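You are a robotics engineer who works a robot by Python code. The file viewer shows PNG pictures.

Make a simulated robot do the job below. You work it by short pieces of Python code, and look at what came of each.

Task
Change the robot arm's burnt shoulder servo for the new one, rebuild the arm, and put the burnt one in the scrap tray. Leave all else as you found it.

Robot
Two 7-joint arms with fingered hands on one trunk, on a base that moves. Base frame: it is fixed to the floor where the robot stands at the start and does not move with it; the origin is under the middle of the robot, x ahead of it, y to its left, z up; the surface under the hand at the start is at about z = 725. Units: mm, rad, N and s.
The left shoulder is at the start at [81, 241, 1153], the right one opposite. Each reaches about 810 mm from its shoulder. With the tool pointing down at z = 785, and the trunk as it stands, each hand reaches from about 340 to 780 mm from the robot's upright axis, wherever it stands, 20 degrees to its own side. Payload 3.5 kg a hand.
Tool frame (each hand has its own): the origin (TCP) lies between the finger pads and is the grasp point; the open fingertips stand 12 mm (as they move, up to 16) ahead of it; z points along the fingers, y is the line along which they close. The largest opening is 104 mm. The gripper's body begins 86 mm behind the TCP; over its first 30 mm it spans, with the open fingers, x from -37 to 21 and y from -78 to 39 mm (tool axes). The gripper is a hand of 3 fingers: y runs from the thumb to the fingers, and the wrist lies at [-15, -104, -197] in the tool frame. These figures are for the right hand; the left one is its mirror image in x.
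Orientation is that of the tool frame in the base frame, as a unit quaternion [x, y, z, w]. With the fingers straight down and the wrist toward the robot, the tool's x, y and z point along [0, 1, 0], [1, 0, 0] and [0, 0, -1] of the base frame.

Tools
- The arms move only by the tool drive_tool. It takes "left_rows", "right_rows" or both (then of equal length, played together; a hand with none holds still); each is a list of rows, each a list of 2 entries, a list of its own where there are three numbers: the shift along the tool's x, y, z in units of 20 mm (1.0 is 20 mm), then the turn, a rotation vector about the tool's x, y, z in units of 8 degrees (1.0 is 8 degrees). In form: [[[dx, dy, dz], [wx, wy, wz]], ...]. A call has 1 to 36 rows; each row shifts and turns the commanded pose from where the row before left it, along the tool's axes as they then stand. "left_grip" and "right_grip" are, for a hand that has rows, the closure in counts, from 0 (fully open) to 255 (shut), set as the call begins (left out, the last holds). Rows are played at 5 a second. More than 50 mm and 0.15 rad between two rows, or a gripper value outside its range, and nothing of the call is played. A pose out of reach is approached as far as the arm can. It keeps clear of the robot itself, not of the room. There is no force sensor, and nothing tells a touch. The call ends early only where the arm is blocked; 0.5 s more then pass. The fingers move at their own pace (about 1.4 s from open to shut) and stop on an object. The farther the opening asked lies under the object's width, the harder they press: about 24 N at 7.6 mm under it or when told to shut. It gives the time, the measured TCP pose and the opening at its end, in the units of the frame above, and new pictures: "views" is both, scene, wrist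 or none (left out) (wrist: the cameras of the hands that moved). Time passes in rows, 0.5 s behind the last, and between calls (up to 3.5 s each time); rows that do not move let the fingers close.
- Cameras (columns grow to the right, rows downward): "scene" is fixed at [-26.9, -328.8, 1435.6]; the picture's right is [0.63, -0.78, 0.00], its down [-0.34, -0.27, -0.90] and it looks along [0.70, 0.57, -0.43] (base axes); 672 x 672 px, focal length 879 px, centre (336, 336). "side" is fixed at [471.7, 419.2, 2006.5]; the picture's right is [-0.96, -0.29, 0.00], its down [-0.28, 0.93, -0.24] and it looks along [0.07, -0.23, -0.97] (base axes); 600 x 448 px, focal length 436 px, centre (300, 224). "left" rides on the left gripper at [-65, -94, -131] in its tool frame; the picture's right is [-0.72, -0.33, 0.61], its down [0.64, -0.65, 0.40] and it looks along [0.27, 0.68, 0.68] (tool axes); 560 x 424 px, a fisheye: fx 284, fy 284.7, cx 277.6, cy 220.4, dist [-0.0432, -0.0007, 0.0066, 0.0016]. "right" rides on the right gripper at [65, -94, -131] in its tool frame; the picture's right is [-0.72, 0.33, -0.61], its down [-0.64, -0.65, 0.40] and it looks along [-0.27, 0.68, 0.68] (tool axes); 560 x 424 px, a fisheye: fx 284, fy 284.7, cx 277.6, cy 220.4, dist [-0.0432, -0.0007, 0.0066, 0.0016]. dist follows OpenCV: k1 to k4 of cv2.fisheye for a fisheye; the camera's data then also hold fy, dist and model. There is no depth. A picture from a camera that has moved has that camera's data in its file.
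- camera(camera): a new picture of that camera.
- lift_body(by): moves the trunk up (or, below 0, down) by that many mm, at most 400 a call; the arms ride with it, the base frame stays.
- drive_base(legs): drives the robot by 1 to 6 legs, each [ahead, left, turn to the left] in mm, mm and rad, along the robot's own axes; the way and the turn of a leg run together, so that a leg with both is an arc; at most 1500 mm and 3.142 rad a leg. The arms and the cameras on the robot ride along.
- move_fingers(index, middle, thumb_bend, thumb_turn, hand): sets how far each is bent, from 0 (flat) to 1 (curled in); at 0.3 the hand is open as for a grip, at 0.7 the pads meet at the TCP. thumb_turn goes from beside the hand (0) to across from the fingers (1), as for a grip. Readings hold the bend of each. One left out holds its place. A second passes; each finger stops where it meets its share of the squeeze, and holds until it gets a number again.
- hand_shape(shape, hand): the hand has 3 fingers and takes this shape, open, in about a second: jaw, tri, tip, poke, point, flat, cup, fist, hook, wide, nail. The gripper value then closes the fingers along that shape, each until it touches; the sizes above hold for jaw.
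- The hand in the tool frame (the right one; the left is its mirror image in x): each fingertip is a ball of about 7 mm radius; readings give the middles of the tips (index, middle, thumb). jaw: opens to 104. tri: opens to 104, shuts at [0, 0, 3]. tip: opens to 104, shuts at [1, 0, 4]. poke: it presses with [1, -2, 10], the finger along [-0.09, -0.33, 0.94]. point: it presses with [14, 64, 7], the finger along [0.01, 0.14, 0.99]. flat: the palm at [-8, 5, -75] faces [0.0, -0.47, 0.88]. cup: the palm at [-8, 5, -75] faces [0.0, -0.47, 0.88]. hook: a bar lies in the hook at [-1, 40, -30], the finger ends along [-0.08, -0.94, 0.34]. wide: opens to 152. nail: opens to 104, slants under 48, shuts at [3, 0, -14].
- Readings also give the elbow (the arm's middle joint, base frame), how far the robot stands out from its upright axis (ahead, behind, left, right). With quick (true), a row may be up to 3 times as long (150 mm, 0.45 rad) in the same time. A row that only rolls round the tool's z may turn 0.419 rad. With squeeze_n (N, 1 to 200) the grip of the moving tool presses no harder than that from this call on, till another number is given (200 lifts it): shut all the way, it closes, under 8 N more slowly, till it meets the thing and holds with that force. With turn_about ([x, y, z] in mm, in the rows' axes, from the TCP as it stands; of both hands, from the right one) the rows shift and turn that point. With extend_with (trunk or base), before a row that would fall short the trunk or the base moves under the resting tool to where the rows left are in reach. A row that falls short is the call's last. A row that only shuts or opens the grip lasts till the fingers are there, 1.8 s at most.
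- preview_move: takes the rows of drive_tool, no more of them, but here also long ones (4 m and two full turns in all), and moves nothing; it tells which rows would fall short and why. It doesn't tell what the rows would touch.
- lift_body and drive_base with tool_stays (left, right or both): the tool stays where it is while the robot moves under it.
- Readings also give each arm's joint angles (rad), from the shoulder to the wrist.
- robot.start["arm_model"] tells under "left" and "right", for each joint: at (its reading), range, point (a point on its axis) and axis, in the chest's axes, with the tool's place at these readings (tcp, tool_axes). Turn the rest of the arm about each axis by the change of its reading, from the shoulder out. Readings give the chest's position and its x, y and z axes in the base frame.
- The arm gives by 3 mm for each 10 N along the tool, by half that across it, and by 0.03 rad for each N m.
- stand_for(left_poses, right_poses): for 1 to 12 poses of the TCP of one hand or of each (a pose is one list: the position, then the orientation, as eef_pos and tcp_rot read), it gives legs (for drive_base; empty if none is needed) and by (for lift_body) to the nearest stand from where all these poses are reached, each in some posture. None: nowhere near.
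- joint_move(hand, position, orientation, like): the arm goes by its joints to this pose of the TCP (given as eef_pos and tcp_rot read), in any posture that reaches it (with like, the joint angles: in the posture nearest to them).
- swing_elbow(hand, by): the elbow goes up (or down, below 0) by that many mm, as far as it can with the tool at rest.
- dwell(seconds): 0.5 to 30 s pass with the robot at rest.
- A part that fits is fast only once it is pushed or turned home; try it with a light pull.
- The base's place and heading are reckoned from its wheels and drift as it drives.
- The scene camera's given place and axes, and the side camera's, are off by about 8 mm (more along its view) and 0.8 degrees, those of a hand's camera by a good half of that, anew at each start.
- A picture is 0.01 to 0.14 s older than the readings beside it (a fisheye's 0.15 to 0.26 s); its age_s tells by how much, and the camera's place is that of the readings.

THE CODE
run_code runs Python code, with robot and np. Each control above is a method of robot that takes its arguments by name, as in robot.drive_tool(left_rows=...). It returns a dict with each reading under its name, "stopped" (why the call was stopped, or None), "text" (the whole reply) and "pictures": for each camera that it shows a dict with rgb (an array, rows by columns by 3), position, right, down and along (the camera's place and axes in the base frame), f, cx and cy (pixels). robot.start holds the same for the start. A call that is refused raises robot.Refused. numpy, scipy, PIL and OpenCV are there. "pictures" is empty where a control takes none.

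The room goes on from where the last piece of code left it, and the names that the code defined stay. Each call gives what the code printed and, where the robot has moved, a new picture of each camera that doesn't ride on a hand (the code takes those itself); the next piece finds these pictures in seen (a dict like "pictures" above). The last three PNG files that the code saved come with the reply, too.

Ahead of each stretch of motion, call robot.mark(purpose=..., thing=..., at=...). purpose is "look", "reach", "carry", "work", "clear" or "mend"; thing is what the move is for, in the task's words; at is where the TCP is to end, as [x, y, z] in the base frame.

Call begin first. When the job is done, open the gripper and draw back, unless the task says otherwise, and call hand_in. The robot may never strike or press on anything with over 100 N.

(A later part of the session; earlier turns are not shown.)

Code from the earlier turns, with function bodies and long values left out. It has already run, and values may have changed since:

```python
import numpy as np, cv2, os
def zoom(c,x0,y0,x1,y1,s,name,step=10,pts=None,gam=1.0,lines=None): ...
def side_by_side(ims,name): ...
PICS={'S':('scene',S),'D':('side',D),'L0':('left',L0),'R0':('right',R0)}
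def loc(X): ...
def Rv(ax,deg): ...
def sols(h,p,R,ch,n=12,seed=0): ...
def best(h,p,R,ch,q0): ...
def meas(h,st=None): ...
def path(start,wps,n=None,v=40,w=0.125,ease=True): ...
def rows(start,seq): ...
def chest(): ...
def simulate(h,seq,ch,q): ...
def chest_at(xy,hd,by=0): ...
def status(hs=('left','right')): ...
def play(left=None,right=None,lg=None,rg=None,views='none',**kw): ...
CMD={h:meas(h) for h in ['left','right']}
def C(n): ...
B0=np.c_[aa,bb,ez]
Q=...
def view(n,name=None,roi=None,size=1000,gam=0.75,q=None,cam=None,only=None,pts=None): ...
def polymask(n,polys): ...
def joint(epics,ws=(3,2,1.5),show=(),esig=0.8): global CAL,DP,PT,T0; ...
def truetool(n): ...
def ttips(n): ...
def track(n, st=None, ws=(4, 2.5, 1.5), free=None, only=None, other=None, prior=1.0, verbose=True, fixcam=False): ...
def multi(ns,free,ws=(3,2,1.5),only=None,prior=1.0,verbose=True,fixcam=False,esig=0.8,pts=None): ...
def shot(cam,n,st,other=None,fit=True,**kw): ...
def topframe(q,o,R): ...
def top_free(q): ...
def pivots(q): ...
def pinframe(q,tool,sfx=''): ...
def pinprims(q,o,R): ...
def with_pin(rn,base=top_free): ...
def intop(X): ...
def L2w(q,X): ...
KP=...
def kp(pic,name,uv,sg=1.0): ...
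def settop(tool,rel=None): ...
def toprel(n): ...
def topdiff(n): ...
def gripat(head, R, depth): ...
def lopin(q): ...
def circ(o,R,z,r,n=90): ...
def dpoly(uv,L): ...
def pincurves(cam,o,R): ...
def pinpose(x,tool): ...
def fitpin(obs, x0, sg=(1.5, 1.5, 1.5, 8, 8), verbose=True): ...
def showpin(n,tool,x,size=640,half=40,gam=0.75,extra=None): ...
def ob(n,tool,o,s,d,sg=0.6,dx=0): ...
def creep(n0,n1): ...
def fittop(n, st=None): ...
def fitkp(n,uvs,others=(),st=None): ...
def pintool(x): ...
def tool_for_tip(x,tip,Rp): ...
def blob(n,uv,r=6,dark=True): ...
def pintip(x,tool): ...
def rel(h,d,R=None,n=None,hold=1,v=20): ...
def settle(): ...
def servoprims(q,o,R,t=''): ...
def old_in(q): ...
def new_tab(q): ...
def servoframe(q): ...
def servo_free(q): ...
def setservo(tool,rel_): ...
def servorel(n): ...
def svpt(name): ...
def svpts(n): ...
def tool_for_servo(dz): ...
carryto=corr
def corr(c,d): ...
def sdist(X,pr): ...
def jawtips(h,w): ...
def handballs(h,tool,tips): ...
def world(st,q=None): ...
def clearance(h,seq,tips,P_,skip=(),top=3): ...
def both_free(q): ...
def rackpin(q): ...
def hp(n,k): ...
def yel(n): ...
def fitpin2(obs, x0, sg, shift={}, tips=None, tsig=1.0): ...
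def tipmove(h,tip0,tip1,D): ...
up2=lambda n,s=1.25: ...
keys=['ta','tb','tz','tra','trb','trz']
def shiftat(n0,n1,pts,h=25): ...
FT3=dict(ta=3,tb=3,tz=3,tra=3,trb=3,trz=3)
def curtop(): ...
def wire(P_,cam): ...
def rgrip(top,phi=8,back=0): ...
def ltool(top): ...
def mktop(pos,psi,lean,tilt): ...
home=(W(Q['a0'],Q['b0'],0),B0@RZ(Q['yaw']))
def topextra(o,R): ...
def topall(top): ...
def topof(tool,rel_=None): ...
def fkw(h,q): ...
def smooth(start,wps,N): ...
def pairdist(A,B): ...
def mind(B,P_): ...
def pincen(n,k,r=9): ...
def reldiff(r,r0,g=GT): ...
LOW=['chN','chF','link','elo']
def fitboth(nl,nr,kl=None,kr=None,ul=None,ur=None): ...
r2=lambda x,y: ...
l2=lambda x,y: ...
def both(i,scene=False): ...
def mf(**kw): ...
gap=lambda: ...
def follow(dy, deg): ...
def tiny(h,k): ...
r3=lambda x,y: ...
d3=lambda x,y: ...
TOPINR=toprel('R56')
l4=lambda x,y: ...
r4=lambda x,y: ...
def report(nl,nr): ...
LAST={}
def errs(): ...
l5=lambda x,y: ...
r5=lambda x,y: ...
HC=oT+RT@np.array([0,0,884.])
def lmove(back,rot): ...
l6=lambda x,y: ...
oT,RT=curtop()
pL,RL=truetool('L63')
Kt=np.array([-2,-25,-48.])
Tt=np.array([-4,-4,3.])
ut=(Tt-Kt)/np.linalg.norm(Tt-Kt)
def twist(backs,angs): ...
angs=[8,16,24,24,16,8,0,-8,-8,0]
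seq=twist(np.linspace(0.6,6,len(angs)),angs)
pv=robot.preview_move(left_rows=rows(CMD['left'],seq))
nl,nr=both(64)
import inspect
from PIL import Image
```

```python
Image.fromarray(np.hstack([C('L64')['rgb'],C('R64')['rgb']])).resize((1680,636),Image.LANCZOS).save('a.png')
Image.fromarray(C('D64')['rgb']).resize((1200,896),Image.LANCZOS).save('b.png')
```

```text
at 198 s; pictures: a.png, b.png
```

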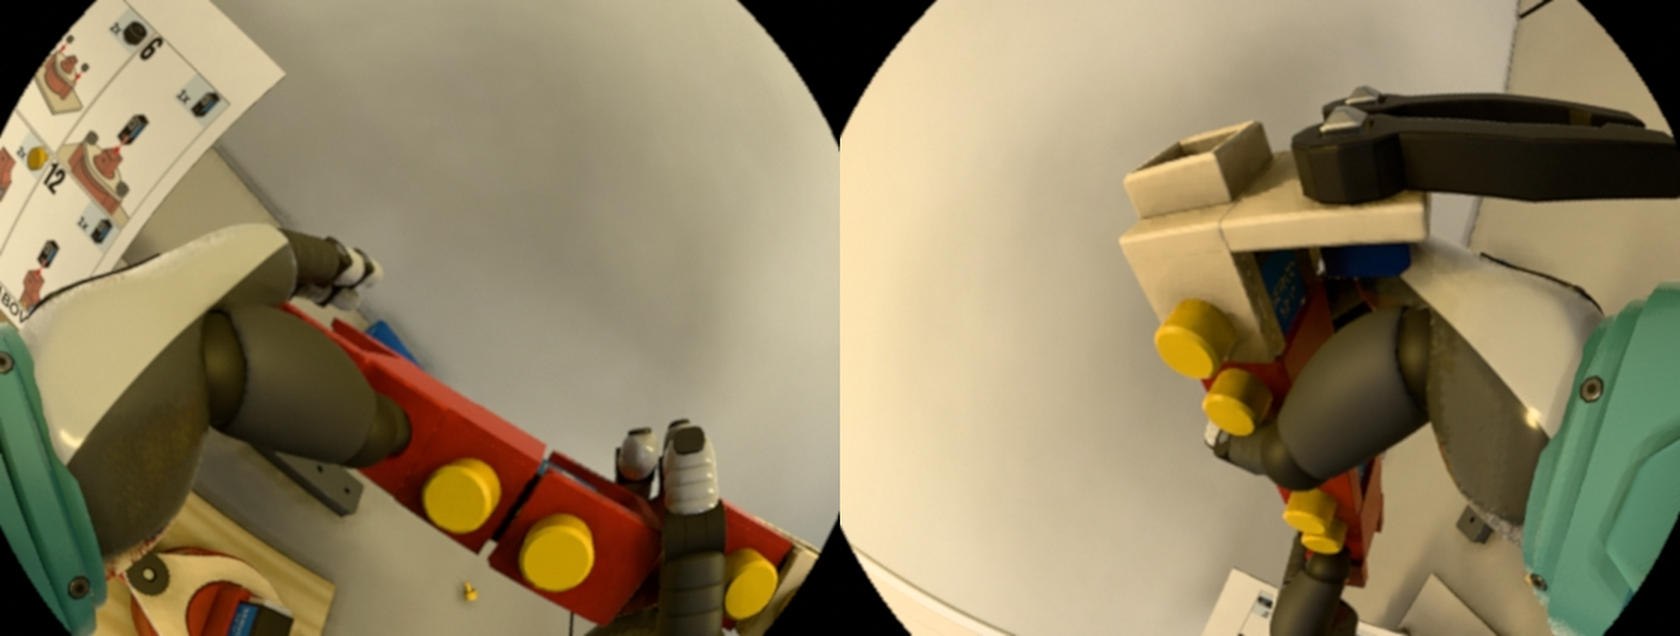

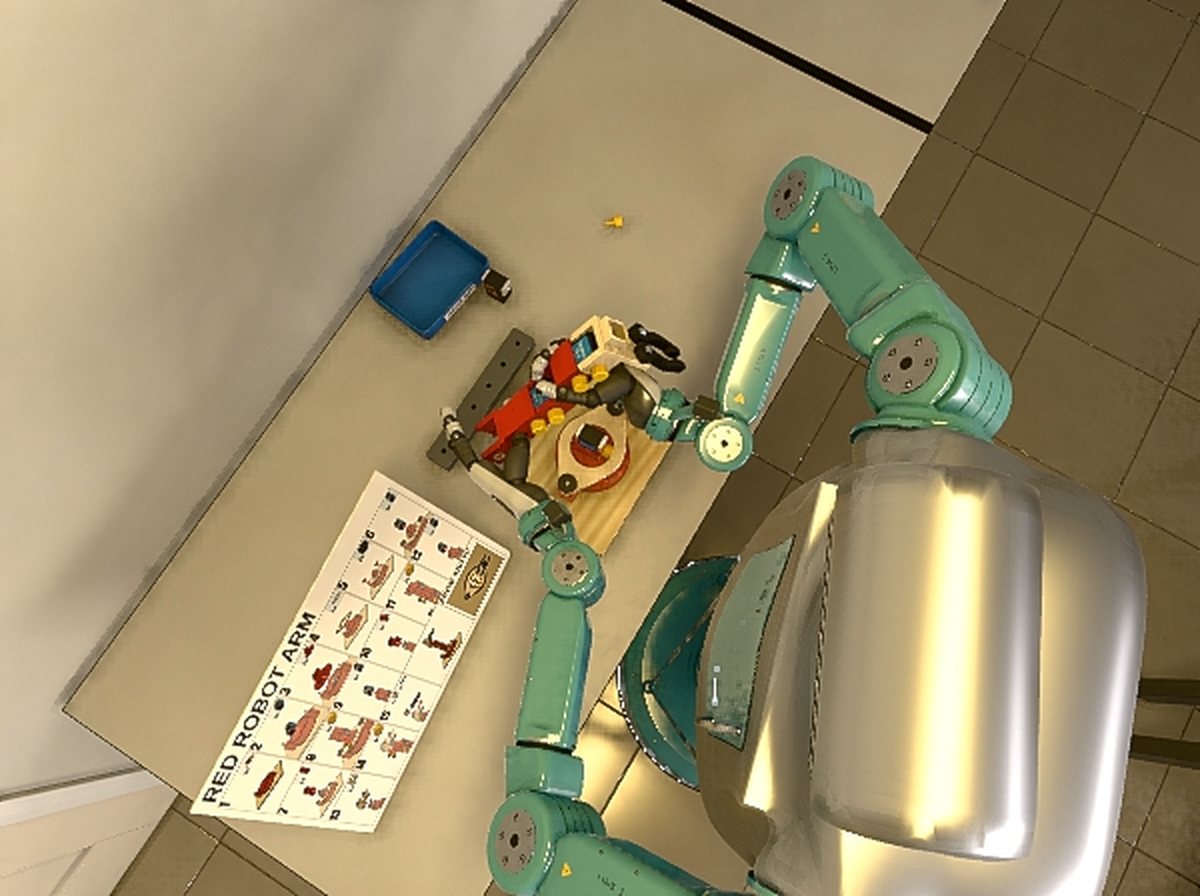

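```python
def pullerr():
    pl,_=meas('left'); pr,_=meas('right'); return (RT.T@(pl-CMD['left'][0]))[0]-(RT.T@(pr-CMD['right'][0]))[0]
p,R=CMD['left']
robot.mark(purpose='mend',thing="robot arm's upper part (free the thumb)",at=list(map(float,p-RT[:,0]*55)))
for i in range(2):
    r=play(left=twist(np.linspace(0.6,6,10),[8,16,24,24,16,8,0,-8,-8,0])); errs(); print('pull',pullerr())
    if r['stopped'] or pullerr()>7: break
nl,nr=both(65)
Image.fromarray(np.hstack([C(nl)['rgb'],C(nr)['rgb']])).resize((1680,636),Image.LANCZOS).save('a.png')
```

```text
t 200.5 stopped None
left loc [ 83.57  54.6  981.9 ] err(loc) [ 2.71 -2.37 -1.09] rot err deg [0.18 0.62 0.14] w 67.7 tips [[-9.6, 78.8, -8.2], [11.1, 83.8, -2.8], [-3.3, -3.3, 2.0]] q [0.852, 0.127, -1.583, 1.504, 2.522, 0.672, 0.169] el [-214.  435. 1070.]
   in link axes: left err [ 3.8 -0.  -0.2] [-0.45  0.33 -0.36] right err [-3.7 -1.7  1.4] [ 0.64  1.51 -0.13]
pull 7.460016049127573
L65 tool(cam) [ 82.18  55.12 981.68] minus cmd [ 1.33 -1.84 -1.31] rot [0.12 0.56 0.11] minus reading [-1.38  0.52 -0.22]
R65 tool(cam) [  53.82   19.45 1065.47] minus cmd [-4.1   1.29  0.25] rot [ 1.5  -0.3   0.87] minus reading [ 0.06  0.3  -0.23]
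at 201 s; pictures: scene, side, a.png
```

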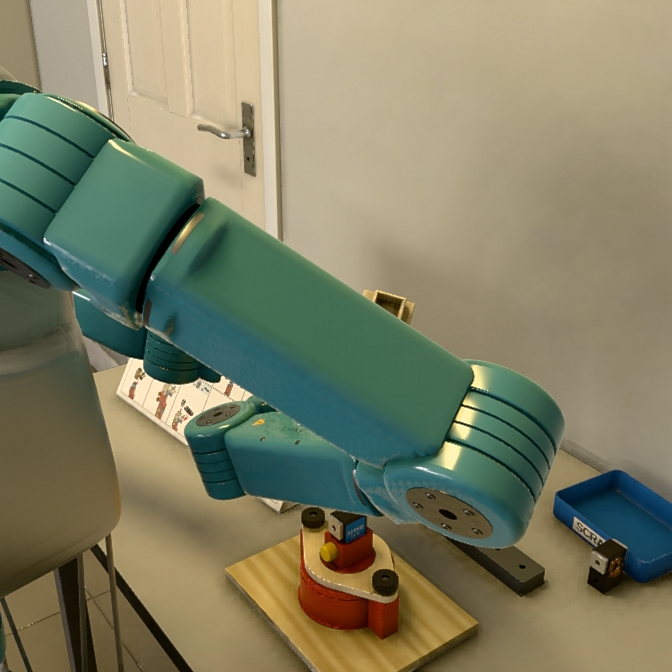

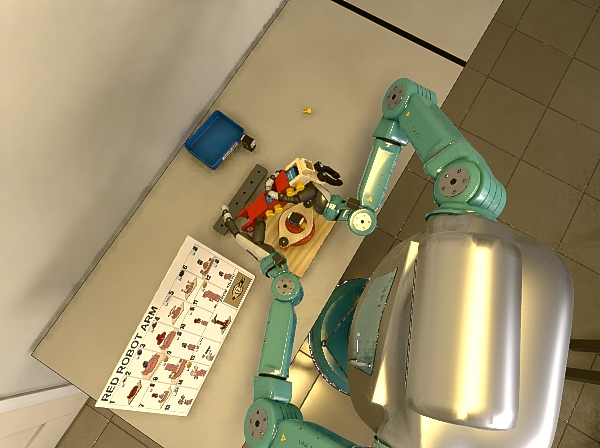

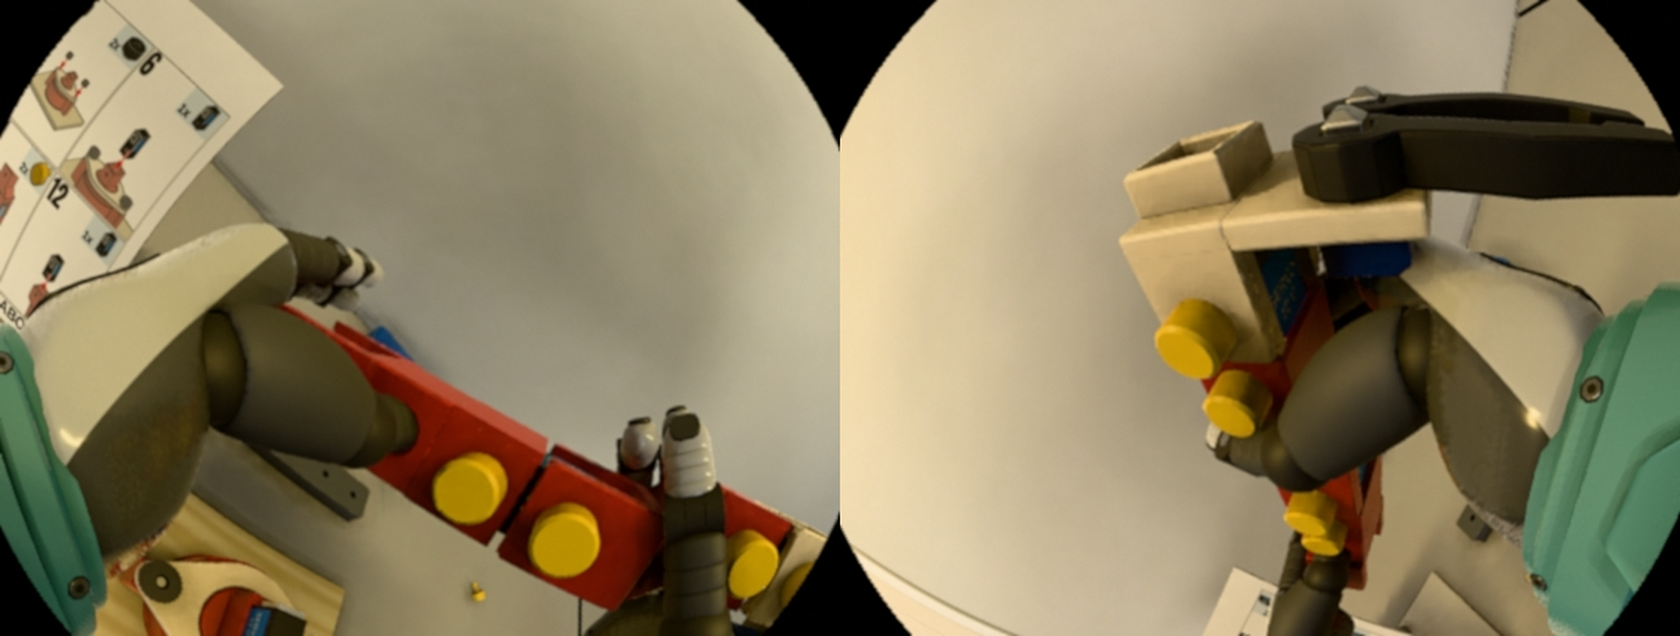

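```python
for i in range(3):
    r=play(left=twist(np.linspace(0.5,5,10),[8,16,24,24,16,8,0,-8,-8,0])); errs(); print('pull',pullerr())
    if r['stopped'] or pullerr()>8.5: break
nl,nr=both(66)
Image.fromarray(np.hstack([C(nl)['rgb'],C(nr)['rgb']])).resize((1680,636),Image.LANCZOS).save('a.png')
```

```text
t 203.0 stopped None
left loc [ 79.52  57.07 982.6 ] err(loc) [ 2.24 -3.27 -1.32] rot err deg [0.1  0.27 0.16] w 67.1 tips [[-9.6, 78.8, -8.2], [11.1, 83.8, -2.8], [-3.6, -1.3, 2.1]] q [0.862, 0.141, -1.599, 1.527, 2.52, 0.688, 0.18] el [-212.  437. 1070.]
   in link axes: left err [ 4.1 -0.8  0.5] [-0.21  0.23 -0.11] right err [-3.7 -1.8  1.5] [ 0.77  1.64 -0.2 ]
pull 7.756791539882014
t 205.3 stopped None
left loc [ 76.73  61.92 984.  ] err(loc) [ 3.02 -1.79 -0.84] rot err deg [ 0.3   0.29 -0.1 ] w 68.0 tips [[-9.6, 78.8, -8.2], [11.1, 83.8, -2.8], [-4.8, -3.0, 2.3]] q [0.855, 0.161, -1.597, 1.552, 2.522, 0.689, 0.169] el [-215.  444. 1070.]
   in link axes: left err [ 3.5  0.5 -0.6] [-0.06  0.16 -0.39] right err [-1.8 -0.1  1.4] [ 0.88  1.51 -0.05]
pull 5.33197482735011
t 207.7 stopped None
left loc [ 73.02  64.27 986.4 ] err(loc) [ 2.89 -2.81  0.64] rot err deg [-0.1   0.14  0.3 ] w 68.0 tips [[-9.6, 78.8, -8.2], [11.1, 83.8, -2.8], [-5.3, -3.7, 2.1]] q [0.846, 0.173, -1.59, 1.574, 2.517, 0.698, 0.162] el [-219.  449. 1068.]
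   in link axes: left err [3.7 1.2 1.1] [-0.24  0.19  0.17] right err [-1.5 -0.2  1.7] [ 0.79  1.38 -0.09]
pull 5.272234207560654
L66 tool(cam) [ 71.46  64.1  984.58] minus cmd [ 1.33 -2.98 -1.18] rot [0.08 0.19 0.08] minus reading [-1.56 -0.17 -1.82]
R66 tool(cam) [  55.36   17.8  1065.87] minus cmd [-2.57 -0.35  0.64] rot [ 1.26 -0.41  0.88] minus reading [-0.66 -0.17 -0.63]
at 208 s; pictures: scene, side, a.png
```

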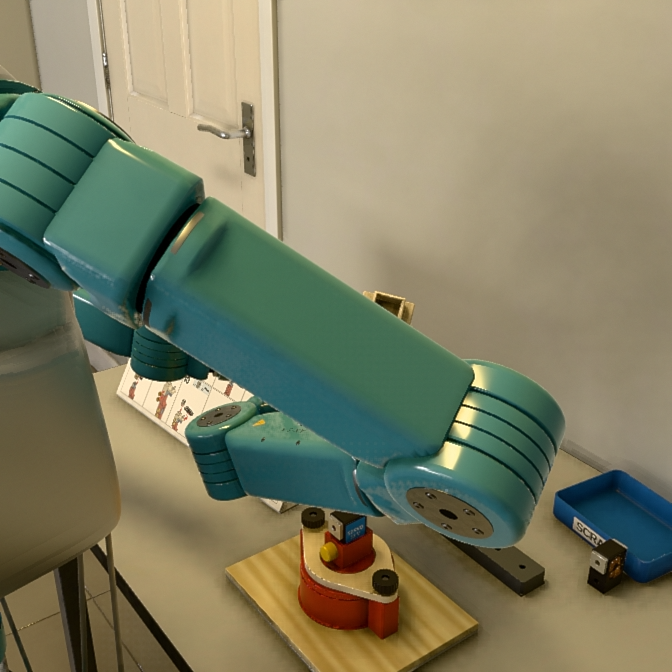

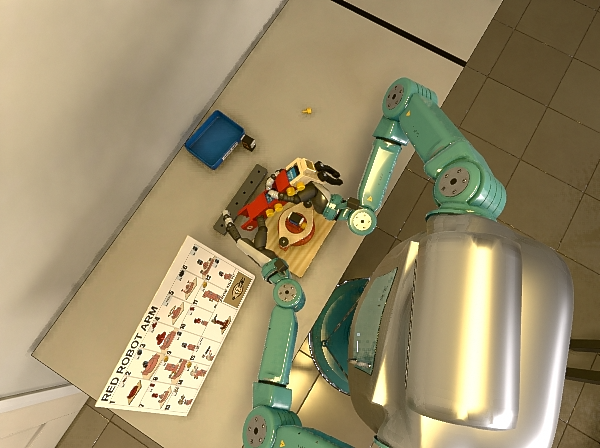

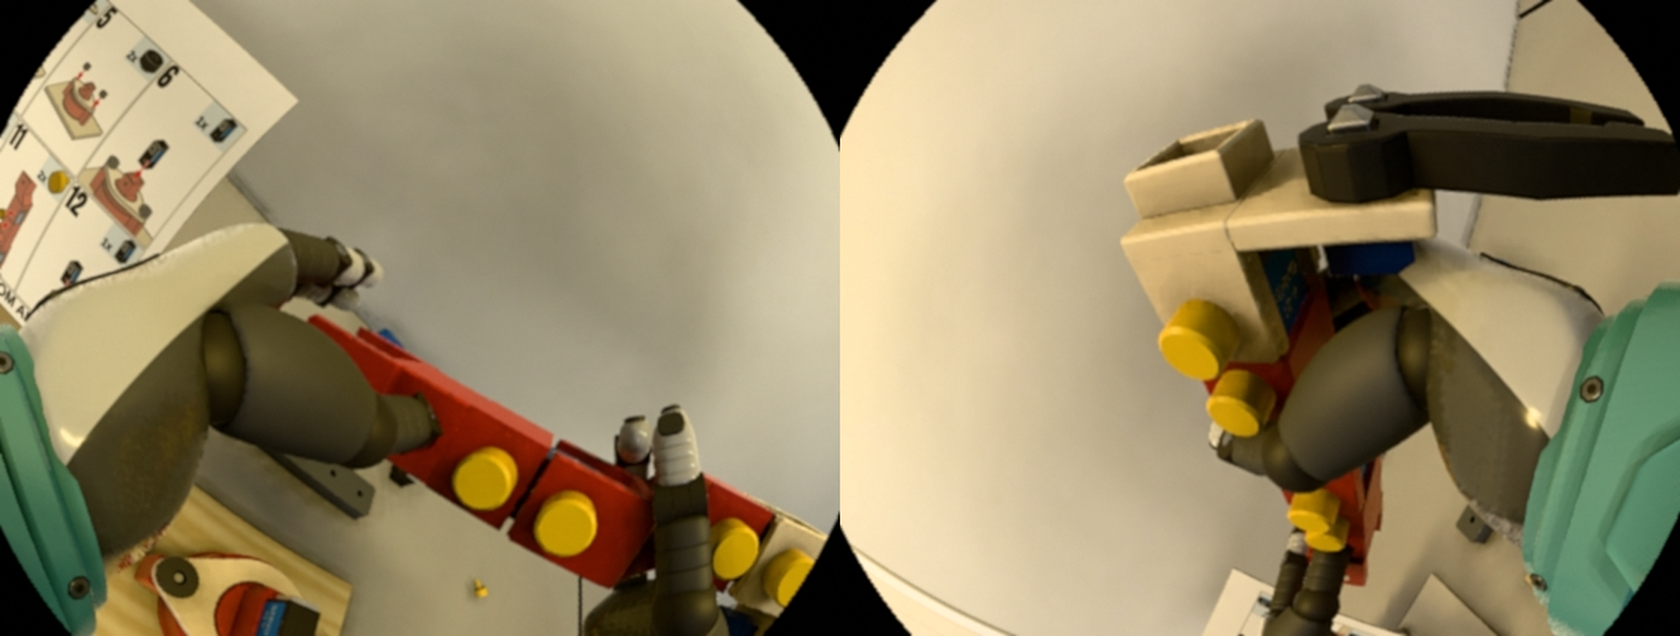

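```python
for i in range(3):
    r=play(left=twist(np.linspace(1,9,8),[8,16,20,16,8,0,-6,0])); errs(); print('pull',pullerr())
    if r['stopped'] or pullerr()>8.0: break
nl,nr=both(67)
Image.fromarray(np.hstack([C(nl)['rgb'],C(nr)['rgb']])).resize((1680,636),Image.LANCZOS).save('a.png')
```

```text
t 209.9 stopped None
left loc [ 65.09  72.25 985.7 ] err(loc) [ 1.38 -0.91 -1.72] rot err deg [ 0.07  0.27 -0.07] w 69.2 tips [[-9.6, 78.8, -8.2], [11.1, 83.8, -2.8], [-7.4, -5.0, 3.3]] q [0.852, 0.208, -1.607, 1.621, 2.515, 0.714, 0.169] el [-223.  458. 1068.]
   in link axes: left err [ 2.  -0.8 -1. ] [-0.17  0.04 -0.23] right err [-1.1 -0.4  3.3] [ 0.78  0.64 -0.05]
pull 3.0669703516784512
t 212.0 stopped None
left loc [ 58.61  79.77 989.6 ] err(loc) [1.33 0.54 0.52] rot err deg [-0.3   0.17  0.15] w 72.2 tips [[-9.6, 78.8, -8.2], [11.1, 83.8, -2.8], [-10.6, -6.9, 4.4]] q [0.845, 0.239, -1.606, 1.665, 2.508, 0.724, 0.168] el [-225.  464. 1069.]
   in link axes: left err [ 0.4  1.3 -0.6] [-0.33 -0.05  0.17] right err [ 0.9 -2.3  2. ] [0.45 0.19 0.05]
pull -0.4184997036547179
t 214.1 stopped None
left loc [ 51.88  84.24 990.6 ] err(loc) [ 1.04 -1.07 -0.14] rot err deg [-0.18  0.37 -0.15] w 72.2 tips [[-9.6, 78.8, -8.2], [11.1, 83.8, -2.8], [-10.6, -6.9, 4.4]] q [0.841, 0.267, -1.607, 1.705, 2.517, 0.735, 0.152] el [-229.  476. 1067.]
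   in link axes: left err [1.5 0.2 0.2] [-0.36 -0.17 -0.19] right err [ 0.2 -2.2  2.4] [0.5  0.08 0.19]
pull 1.3234450371355335
L67 tool(cam) [ 51.44  84.94 989.54] minus cmd [ 0.59 -0.37 -1.19] rot [-0.15  0.17 -0.14] minus reading [-0.45  0.7  -1.06]
R67 tool(cam) [  57.2    15.03 1065.8 ] minus cmd [-0.73 -3.13  0.58] rot [ 0.25 -0.75  0.06] minus reading [ 1.42 -0.71  0.8 ]
at 214 s; pictures: scene, side, a.png
```

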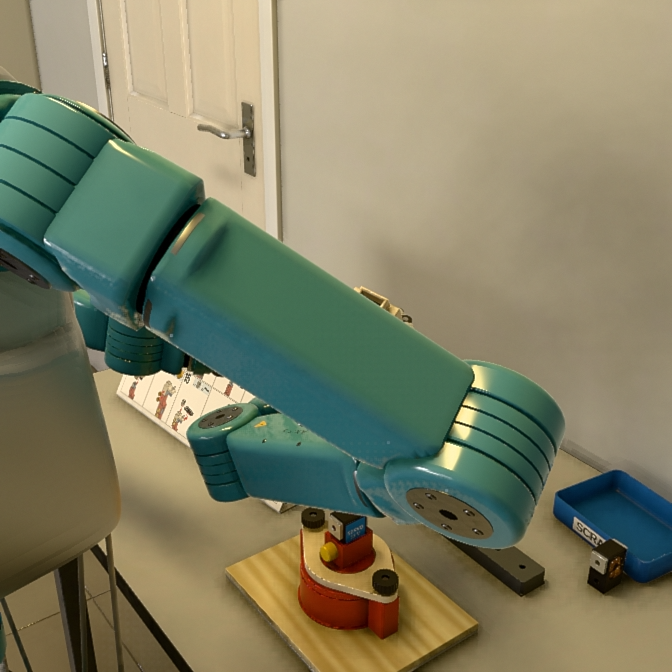

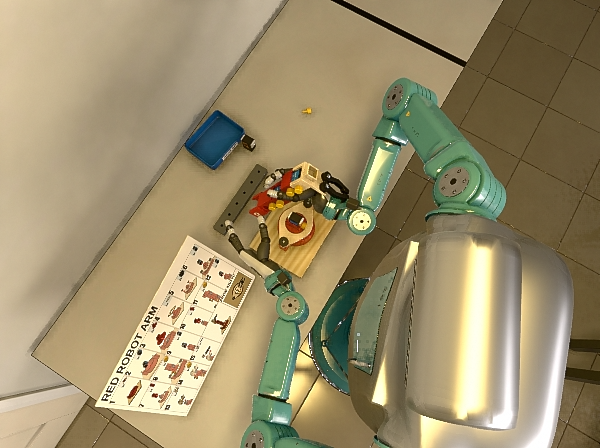

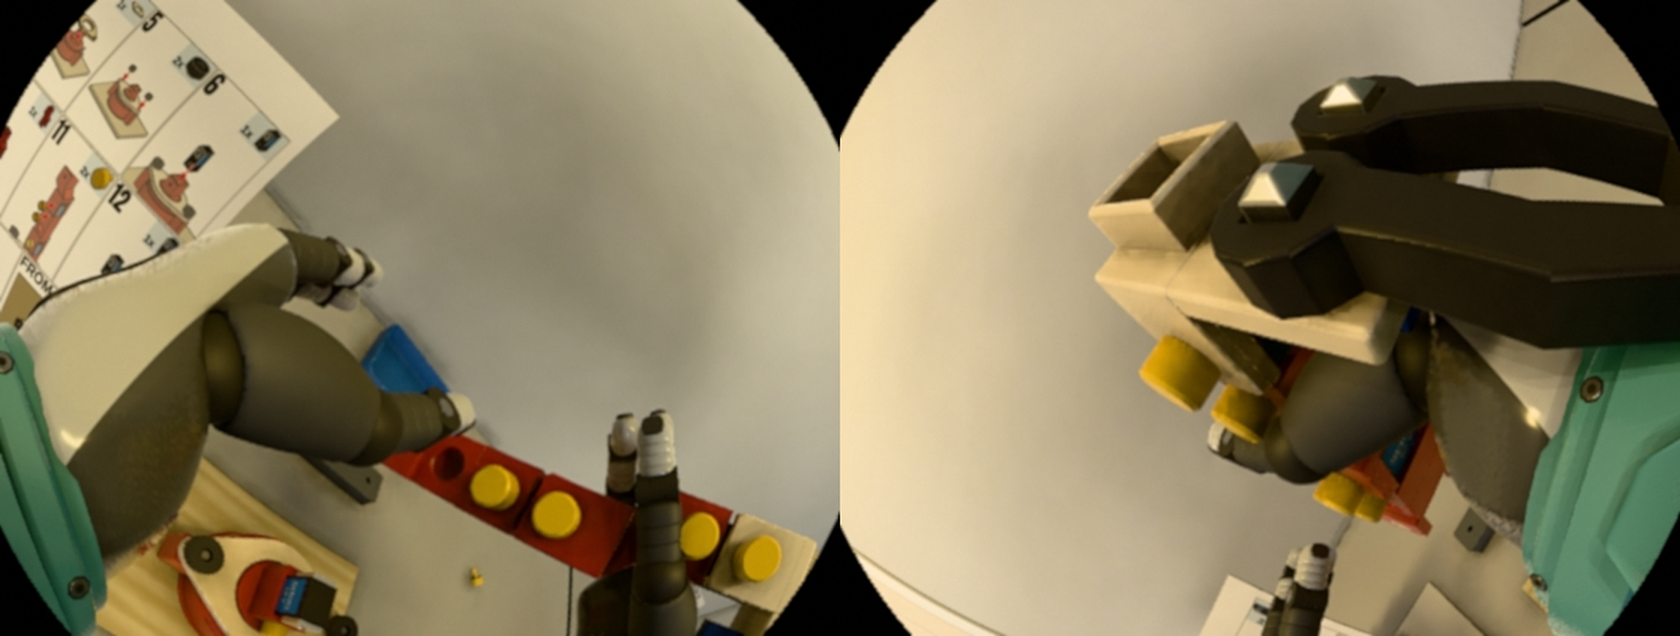

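```python
print(KP)
print({k:round(Q[k],1) for k in keys})
zoom(C('L67'),220,250,560,424,4,'a.png',gam=0.75)
zoom(C('R67'),150,40,560,424,3,'b.png',gam=0.75)
zoom(C('D67'),220,140,380,290,7,'c.png',gam=0.75)
```

```text
{'ring': (np.float64(-24.00999728379225), 0, np.float64(843.1761757156617)), 'elo': (np.float64(-31.714606239791557), 0, np.float64(914.0632593849422)), 'eup': (np.float64(-35.38949116659093), 0, np.float64(942.8512132644623)), 'wlo': (np.float64(-31.714606239791557), np.float64(14.03586574124586), np.float64(999.829752041416)), 'wup': (np.float64(-35.38949116659093), np.float64(14.03586574124586), np.float64(1028.7939539707559)), 'pn': array([ -13.88,  -31.05, 1070.51]), 'pf': array([  12.39,  -30.89, 1070.55]), 'eloc': array([-25.91,   0.  , 914.06]), 'eupc': array([-29.59,   0.  , 942.85]), 'wloc': array([-25.91,  14.04, 999.83]), 'wupc': array([ -29.59,   14.04, 1028.79]), 'nbR': (-24.1, -15.8, 829.2), 'fbR': (24.1, -15.8, 829.2), 'ntL': (-24.1, 15.8, 971.0), 'ntR': (-24.1, -15.8, 971.0), 'nbL': (-24.1, 15.8, 829.2), 'fbL': (24.1, 15.8, 829.2), 'ltL': (-19.7, 15.8, 928.2), 'ltR': (-19.7, -15.8, 928.2), 'stR': (-24.1, -15.8, 871.2), 'c2L': (-24.1, 15.8, 929.1), 'c2R': (-24.1, -15.8, 929.1)}
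{'ta': np.float64(83.8), 'tb': np.float64(88.0), 'tz': np.float64(121.1), 'tra': np.float64(53.6), 'trb': np.float64(-6.2), 'trz': np.float64(-46.8)}
at 214 s; pictures: a.png, b.png, c.png
```

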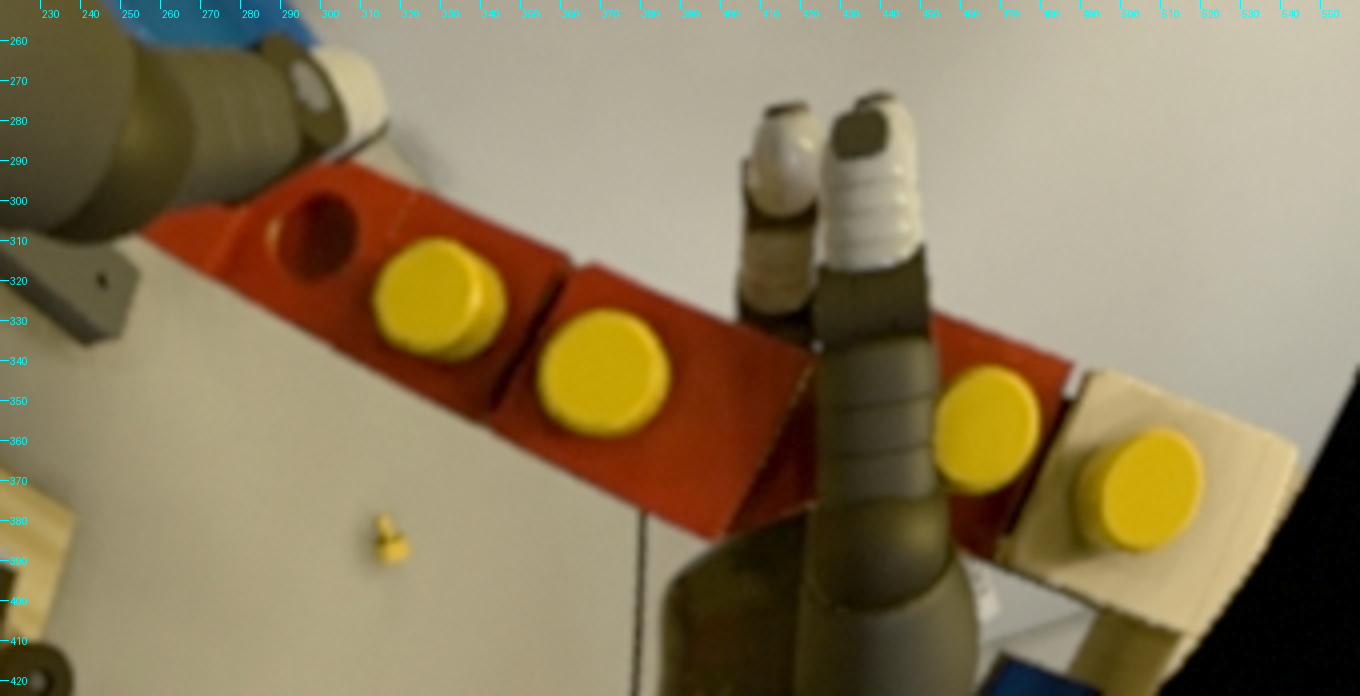

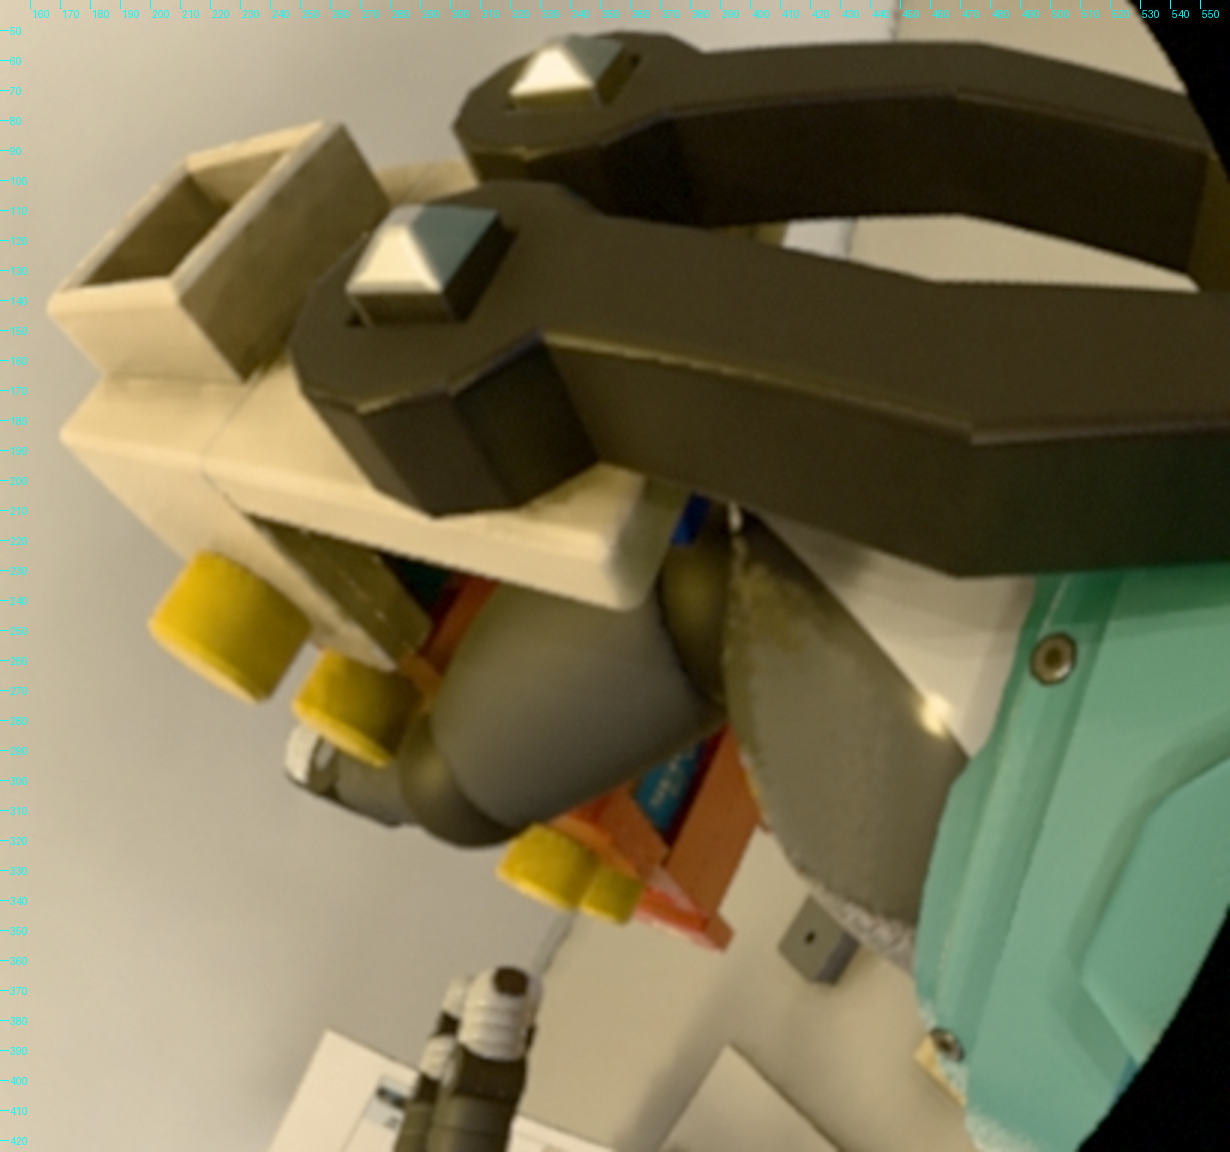

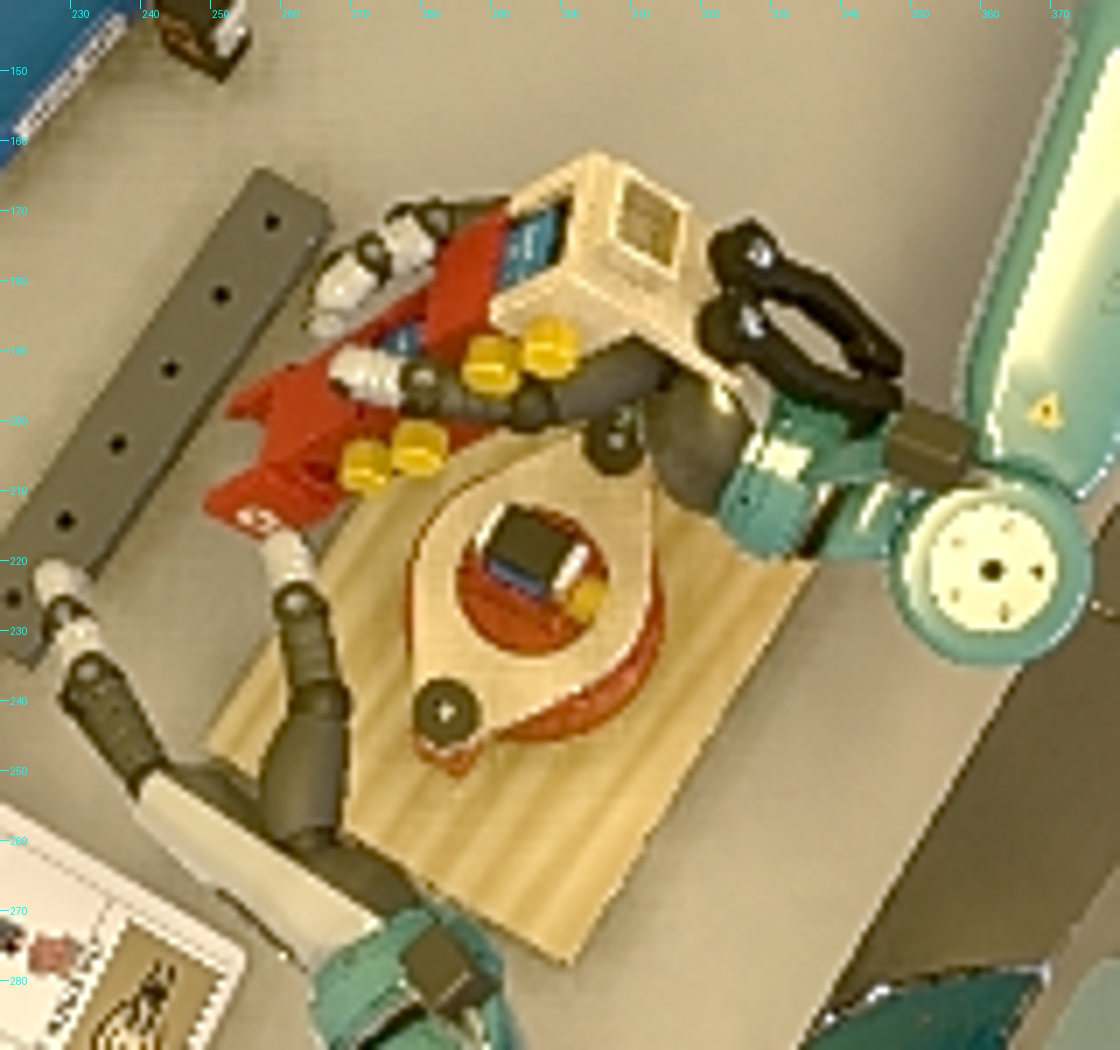

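```python
nl,nr='L67','R67'
l=lambda x,y:(220+x/4,250+y/4); rr=lambda x,y:(150+x/3,40+y/3)
fitkp(nl,{'elo':l(425,297),'eup':l(603,373),'wlo':l(990,428),'wup':l(1153,488)},others=[kp(nr,'wupc',rr(232,622),2),kp(nr,'wloc',rr(355,705),2),kp(nr,'eupc',rr(550,868),2),kp(nr,'nbR',rr(725,945),2),kp(nr,'pn',rr(408,235),3),kp(nr,'pf',rr(555,65),3)])
print({k:round(float(Q[k]),1) for k in keys})
q0={k:Q[k] for k in keys}
multi([nl,nr],FT3,ws=(4,2.5,1.5),fixcam=True,verbose=False)
print({k:round(float(Q[k]),1) for k in keys})
reldiff(toprel(nr),TOPINR); print('right tips',[intop(t).round(1).tolist() for t in ttips(nr)])
oT,RT_=curtop(); print('top axes in local',(B0.T@RT_).round(2)); print('fork bottom',loc(oT+RT_@[0,0,829.2]))
side_by_side([view(nl,roi=(220,230,560,424),size=1000),view(nr,roi=(150,60,430,380),size=570)],'a.png')
view('D67','b.png',roi=(220,140,380,290),size=900)
```

```text
kp res [ 5.5  2.7  0.1  1.6  0.2 -3.2  2.4 -4.7  1.6  4.2  2.4  2.8  2.1  0.6 -0.6  1.3  4.6 -0.1 -0.2 -0.2]
{'ta': 86.5, 'tb': 41.0, 'tz': 97.1, 'tra': 40.2, 'trb': -13.8, 'trz': -62.7}
{'ta': 85.4, 'tb': 40.1, 'tz': 94.8, 'tra': 41.5, 'trb': -12.0, 'trz': -69.5}
moved in hand [ -2.4  -2.6 -16.5] turned (top axes) [ -5.1  -8.6 -18. ]
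right tips [[-6.3, 59.6, 967.3], [-5.8, 53.1, 951.0], [-30.1, 47.5, 967.4]]
top axes in local [[ 0.36  0.78 -0.52]
 [-0.9   0.16 -0.39]
 [-0.22  0.61  0.76]]
fork bottom [ 93.24  46.84 927.37]
at 214 s; pictures: a.png, b.png
```

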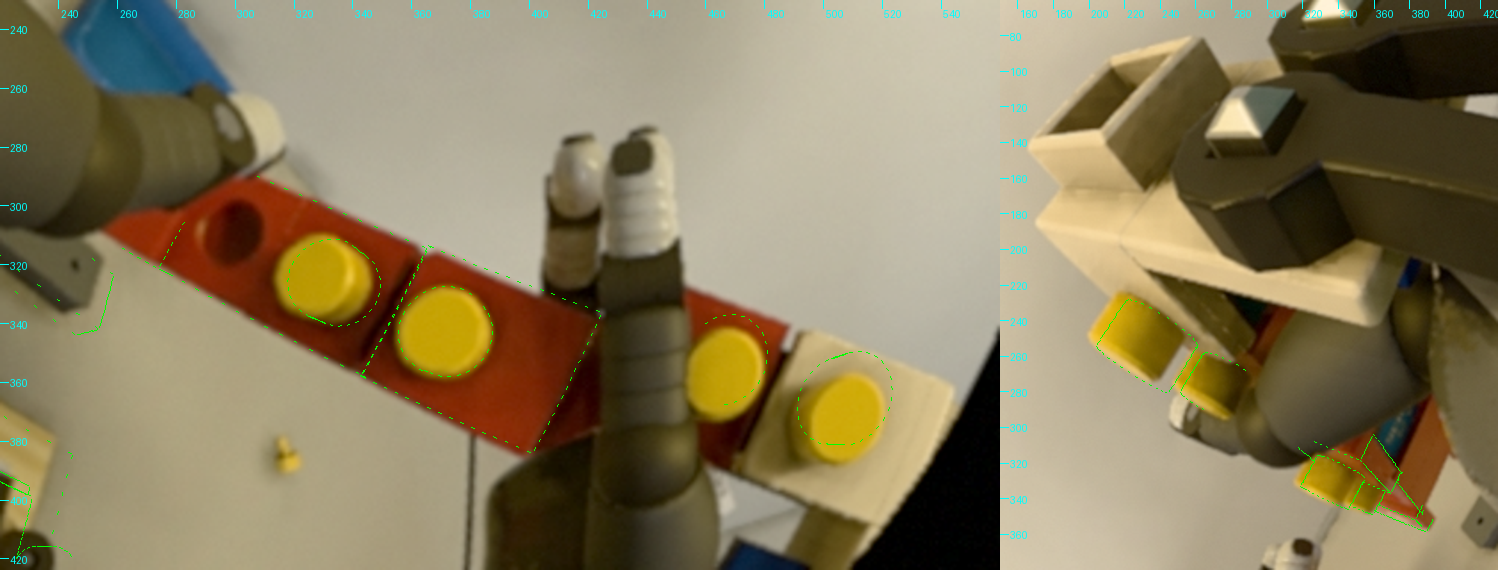

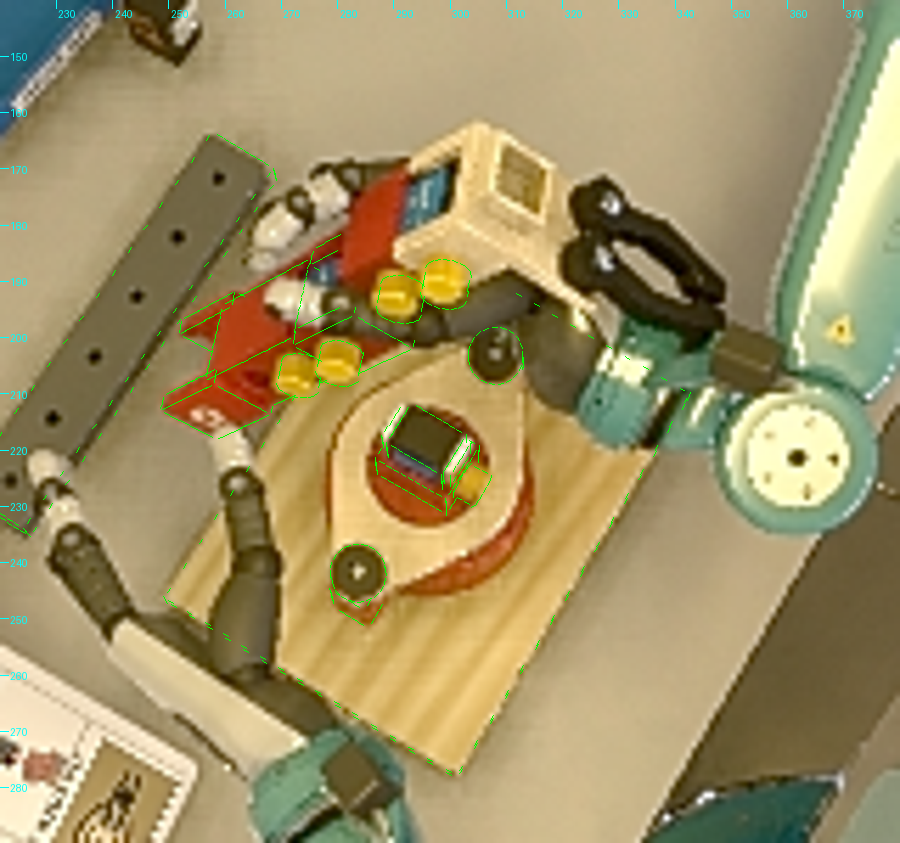

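```python
TOPINR=toprel('R67')
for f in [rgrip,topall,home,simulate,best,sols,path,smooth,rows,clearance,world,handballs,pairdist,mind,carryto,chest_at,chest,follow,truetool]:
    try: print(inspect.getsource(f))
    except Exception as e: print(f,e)
for n in ['Rpin','RS','RDOWN','RPICK','RU','RH']: print(n,(B0.T@globals()[n]).round(2).T.tolist())
print('left now',(B0.T@CMD['left'][1]).round(2).T.tolist(),'cam',loc(C('L67')['position']))
print('right now',(B0.T@CMD['right'][1]).round(2).T.tolist(),'cam',loc(C('R67')['position']))
```

```text
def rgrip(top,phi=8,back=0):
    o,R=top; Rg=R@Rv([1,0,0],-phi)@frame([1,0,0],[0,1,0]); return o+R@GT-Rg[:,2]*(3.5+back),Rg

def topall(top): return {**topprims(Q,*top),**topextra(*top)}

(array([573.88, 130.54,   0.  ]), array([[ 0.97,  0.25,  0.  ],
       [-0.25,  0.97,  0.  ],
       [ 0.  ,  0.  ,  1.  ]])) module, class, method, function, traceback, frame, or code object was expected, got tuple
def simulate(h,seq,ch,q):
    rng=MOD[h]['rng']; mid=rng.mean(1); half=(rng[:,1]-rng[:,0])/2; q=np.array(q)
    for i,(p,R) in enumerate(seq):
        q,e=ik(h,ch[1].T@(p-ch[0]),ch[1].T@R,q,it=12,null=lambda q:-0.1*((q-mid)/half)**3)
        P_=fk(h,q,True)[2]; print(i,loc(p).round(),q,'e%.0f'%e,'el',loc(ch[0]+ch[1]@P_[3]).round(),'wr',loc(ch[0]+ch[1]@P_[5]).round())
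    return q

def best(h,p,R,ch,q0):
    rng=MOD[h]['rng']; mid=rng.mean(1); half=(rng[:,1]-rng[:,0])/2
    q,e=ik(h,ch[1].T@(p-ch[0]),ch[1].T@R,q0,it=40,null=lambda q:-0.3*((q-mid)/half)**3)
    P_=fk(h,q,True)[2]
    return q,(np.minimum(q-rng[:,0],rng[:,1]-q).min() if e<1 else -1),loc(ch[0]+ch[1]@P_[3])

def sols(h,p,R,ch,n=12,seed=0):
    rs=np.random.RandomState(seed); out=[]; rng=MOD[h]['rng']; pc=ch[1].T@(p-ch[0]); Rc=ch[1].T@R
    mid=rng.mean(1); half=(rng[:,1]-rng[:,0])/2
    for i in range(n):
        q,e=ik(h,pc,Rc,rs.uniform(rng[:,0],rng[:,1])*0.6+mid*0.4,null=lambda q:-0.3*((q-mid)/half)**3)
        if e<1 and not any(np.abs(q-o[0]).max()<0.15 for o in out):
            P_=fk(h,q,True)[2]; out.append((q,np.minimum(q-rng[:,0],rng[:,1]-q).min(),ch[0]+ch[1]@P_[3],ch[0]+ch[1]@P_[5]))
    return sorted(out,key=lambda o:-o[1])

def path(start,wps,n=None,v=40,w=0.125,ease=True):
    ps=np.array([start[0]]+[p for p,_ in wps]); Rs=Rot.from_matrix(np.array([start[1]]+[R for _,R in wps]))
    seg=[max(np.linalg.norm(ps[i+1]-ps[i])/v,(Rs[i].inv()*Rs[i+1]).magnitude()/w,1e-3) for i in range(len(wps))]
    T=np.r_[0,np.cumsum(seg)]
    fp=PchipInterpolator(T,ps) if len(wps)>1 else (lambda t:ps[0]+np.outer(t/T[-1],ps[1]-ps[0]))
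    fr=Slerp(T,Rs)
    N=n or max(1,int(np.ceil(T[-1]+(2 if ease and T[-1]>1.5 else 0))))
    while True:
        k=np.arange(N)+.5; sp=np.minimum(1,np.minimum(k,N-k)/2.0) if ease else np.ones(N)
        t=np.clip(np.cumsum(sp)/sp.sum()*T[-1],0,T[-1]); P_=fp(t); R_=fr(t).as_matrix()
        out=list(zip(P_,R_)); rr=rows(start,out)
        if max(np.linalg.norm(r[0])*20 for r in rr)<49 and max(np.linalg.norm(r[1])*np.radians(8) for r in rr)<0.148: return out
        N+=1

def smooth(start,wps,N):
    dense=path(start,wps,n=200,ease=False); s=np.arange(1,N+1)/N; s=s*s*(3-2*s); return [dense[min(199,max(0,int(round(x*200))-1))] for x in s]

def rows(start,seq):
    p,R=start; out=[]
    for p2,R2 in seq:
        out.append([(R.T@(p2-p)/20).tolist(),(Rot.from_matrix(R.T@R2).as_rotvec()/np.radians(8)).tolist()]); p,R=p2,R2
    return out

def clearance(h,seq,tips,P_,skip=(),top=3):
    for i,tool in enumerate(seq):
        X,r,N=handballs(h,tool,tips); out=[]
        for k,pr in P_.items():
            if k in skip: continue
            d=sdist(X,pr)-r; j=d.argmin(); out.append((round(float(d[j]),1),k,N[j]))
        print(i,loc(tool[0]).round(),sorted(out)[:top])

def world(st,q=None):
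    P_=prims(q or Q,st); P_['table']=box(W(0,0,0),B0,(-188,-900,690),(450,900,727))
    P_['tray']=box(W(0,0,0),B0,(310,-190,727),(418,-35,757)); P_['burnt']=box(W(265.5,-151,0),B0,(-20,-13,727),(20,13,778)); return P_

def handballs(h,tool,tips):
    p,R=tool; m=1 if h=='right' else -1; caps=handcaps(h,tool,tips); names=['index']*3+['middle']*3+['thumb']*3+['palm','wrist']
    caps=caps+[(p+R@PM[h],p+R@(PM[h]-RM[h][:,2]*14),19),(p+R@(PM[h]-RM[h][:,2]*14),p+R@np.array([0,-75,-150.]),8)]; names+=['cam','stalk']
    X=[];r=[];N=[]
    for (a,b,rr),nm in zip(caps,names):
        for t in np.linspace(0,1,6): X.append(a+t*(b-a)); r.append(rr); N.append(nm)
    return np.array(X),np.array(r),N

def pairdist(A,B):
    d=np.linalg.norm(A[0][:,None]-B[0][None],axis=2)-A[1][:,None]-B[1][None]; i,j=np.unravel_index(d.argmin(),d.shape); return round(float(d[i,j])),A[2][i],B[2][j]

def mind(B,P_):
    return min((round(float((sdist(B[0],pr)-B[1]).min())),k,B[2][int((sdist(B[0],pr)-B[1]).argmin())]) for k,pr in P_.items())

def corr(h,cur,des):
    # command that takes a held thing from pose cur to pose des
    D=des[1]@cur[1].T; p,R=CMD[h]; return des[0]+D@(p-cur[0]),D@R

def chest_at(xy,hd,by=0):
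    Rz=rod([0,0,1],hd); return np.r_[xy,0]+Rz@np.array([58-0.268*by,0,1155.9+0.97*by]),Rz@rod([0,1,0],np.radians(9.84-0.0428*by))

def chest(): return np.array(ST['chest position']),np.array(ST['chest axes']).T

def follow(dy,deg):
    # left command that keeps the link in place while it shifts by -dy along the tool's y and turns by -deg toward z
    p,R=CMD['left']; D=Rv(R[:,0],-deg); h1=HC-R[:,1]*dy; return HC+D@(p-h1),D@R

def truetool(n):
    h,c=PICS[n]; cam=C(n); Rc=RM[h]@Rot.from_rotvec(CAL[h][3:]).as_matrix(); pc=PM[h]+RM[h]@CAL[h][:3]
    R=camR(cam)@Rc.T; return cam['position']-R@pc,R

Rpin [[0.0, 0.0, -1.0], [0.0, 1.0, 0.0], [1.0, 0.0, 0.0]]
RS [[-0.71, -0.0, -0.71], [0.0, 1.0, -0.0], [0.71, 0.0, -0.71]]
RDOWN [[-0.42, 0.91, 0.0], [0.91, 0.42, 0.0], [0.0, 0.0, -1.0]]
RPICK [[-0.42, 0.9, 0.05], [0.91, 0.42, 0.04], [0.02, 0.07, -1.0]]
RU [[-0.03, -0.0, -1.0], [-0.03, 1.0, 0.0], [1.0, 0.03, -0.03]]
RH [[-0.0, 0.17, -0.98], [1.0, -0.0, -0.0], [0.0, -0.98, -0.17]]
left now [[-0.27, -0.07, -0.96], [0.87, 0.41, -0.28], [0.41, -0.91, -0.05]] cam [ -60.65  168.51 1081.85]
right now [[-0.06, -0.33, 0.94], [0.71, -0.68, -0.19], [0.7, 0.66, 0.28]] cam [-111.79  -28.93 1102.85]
at 214 s; pictures: none, as the robot has not moved
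```

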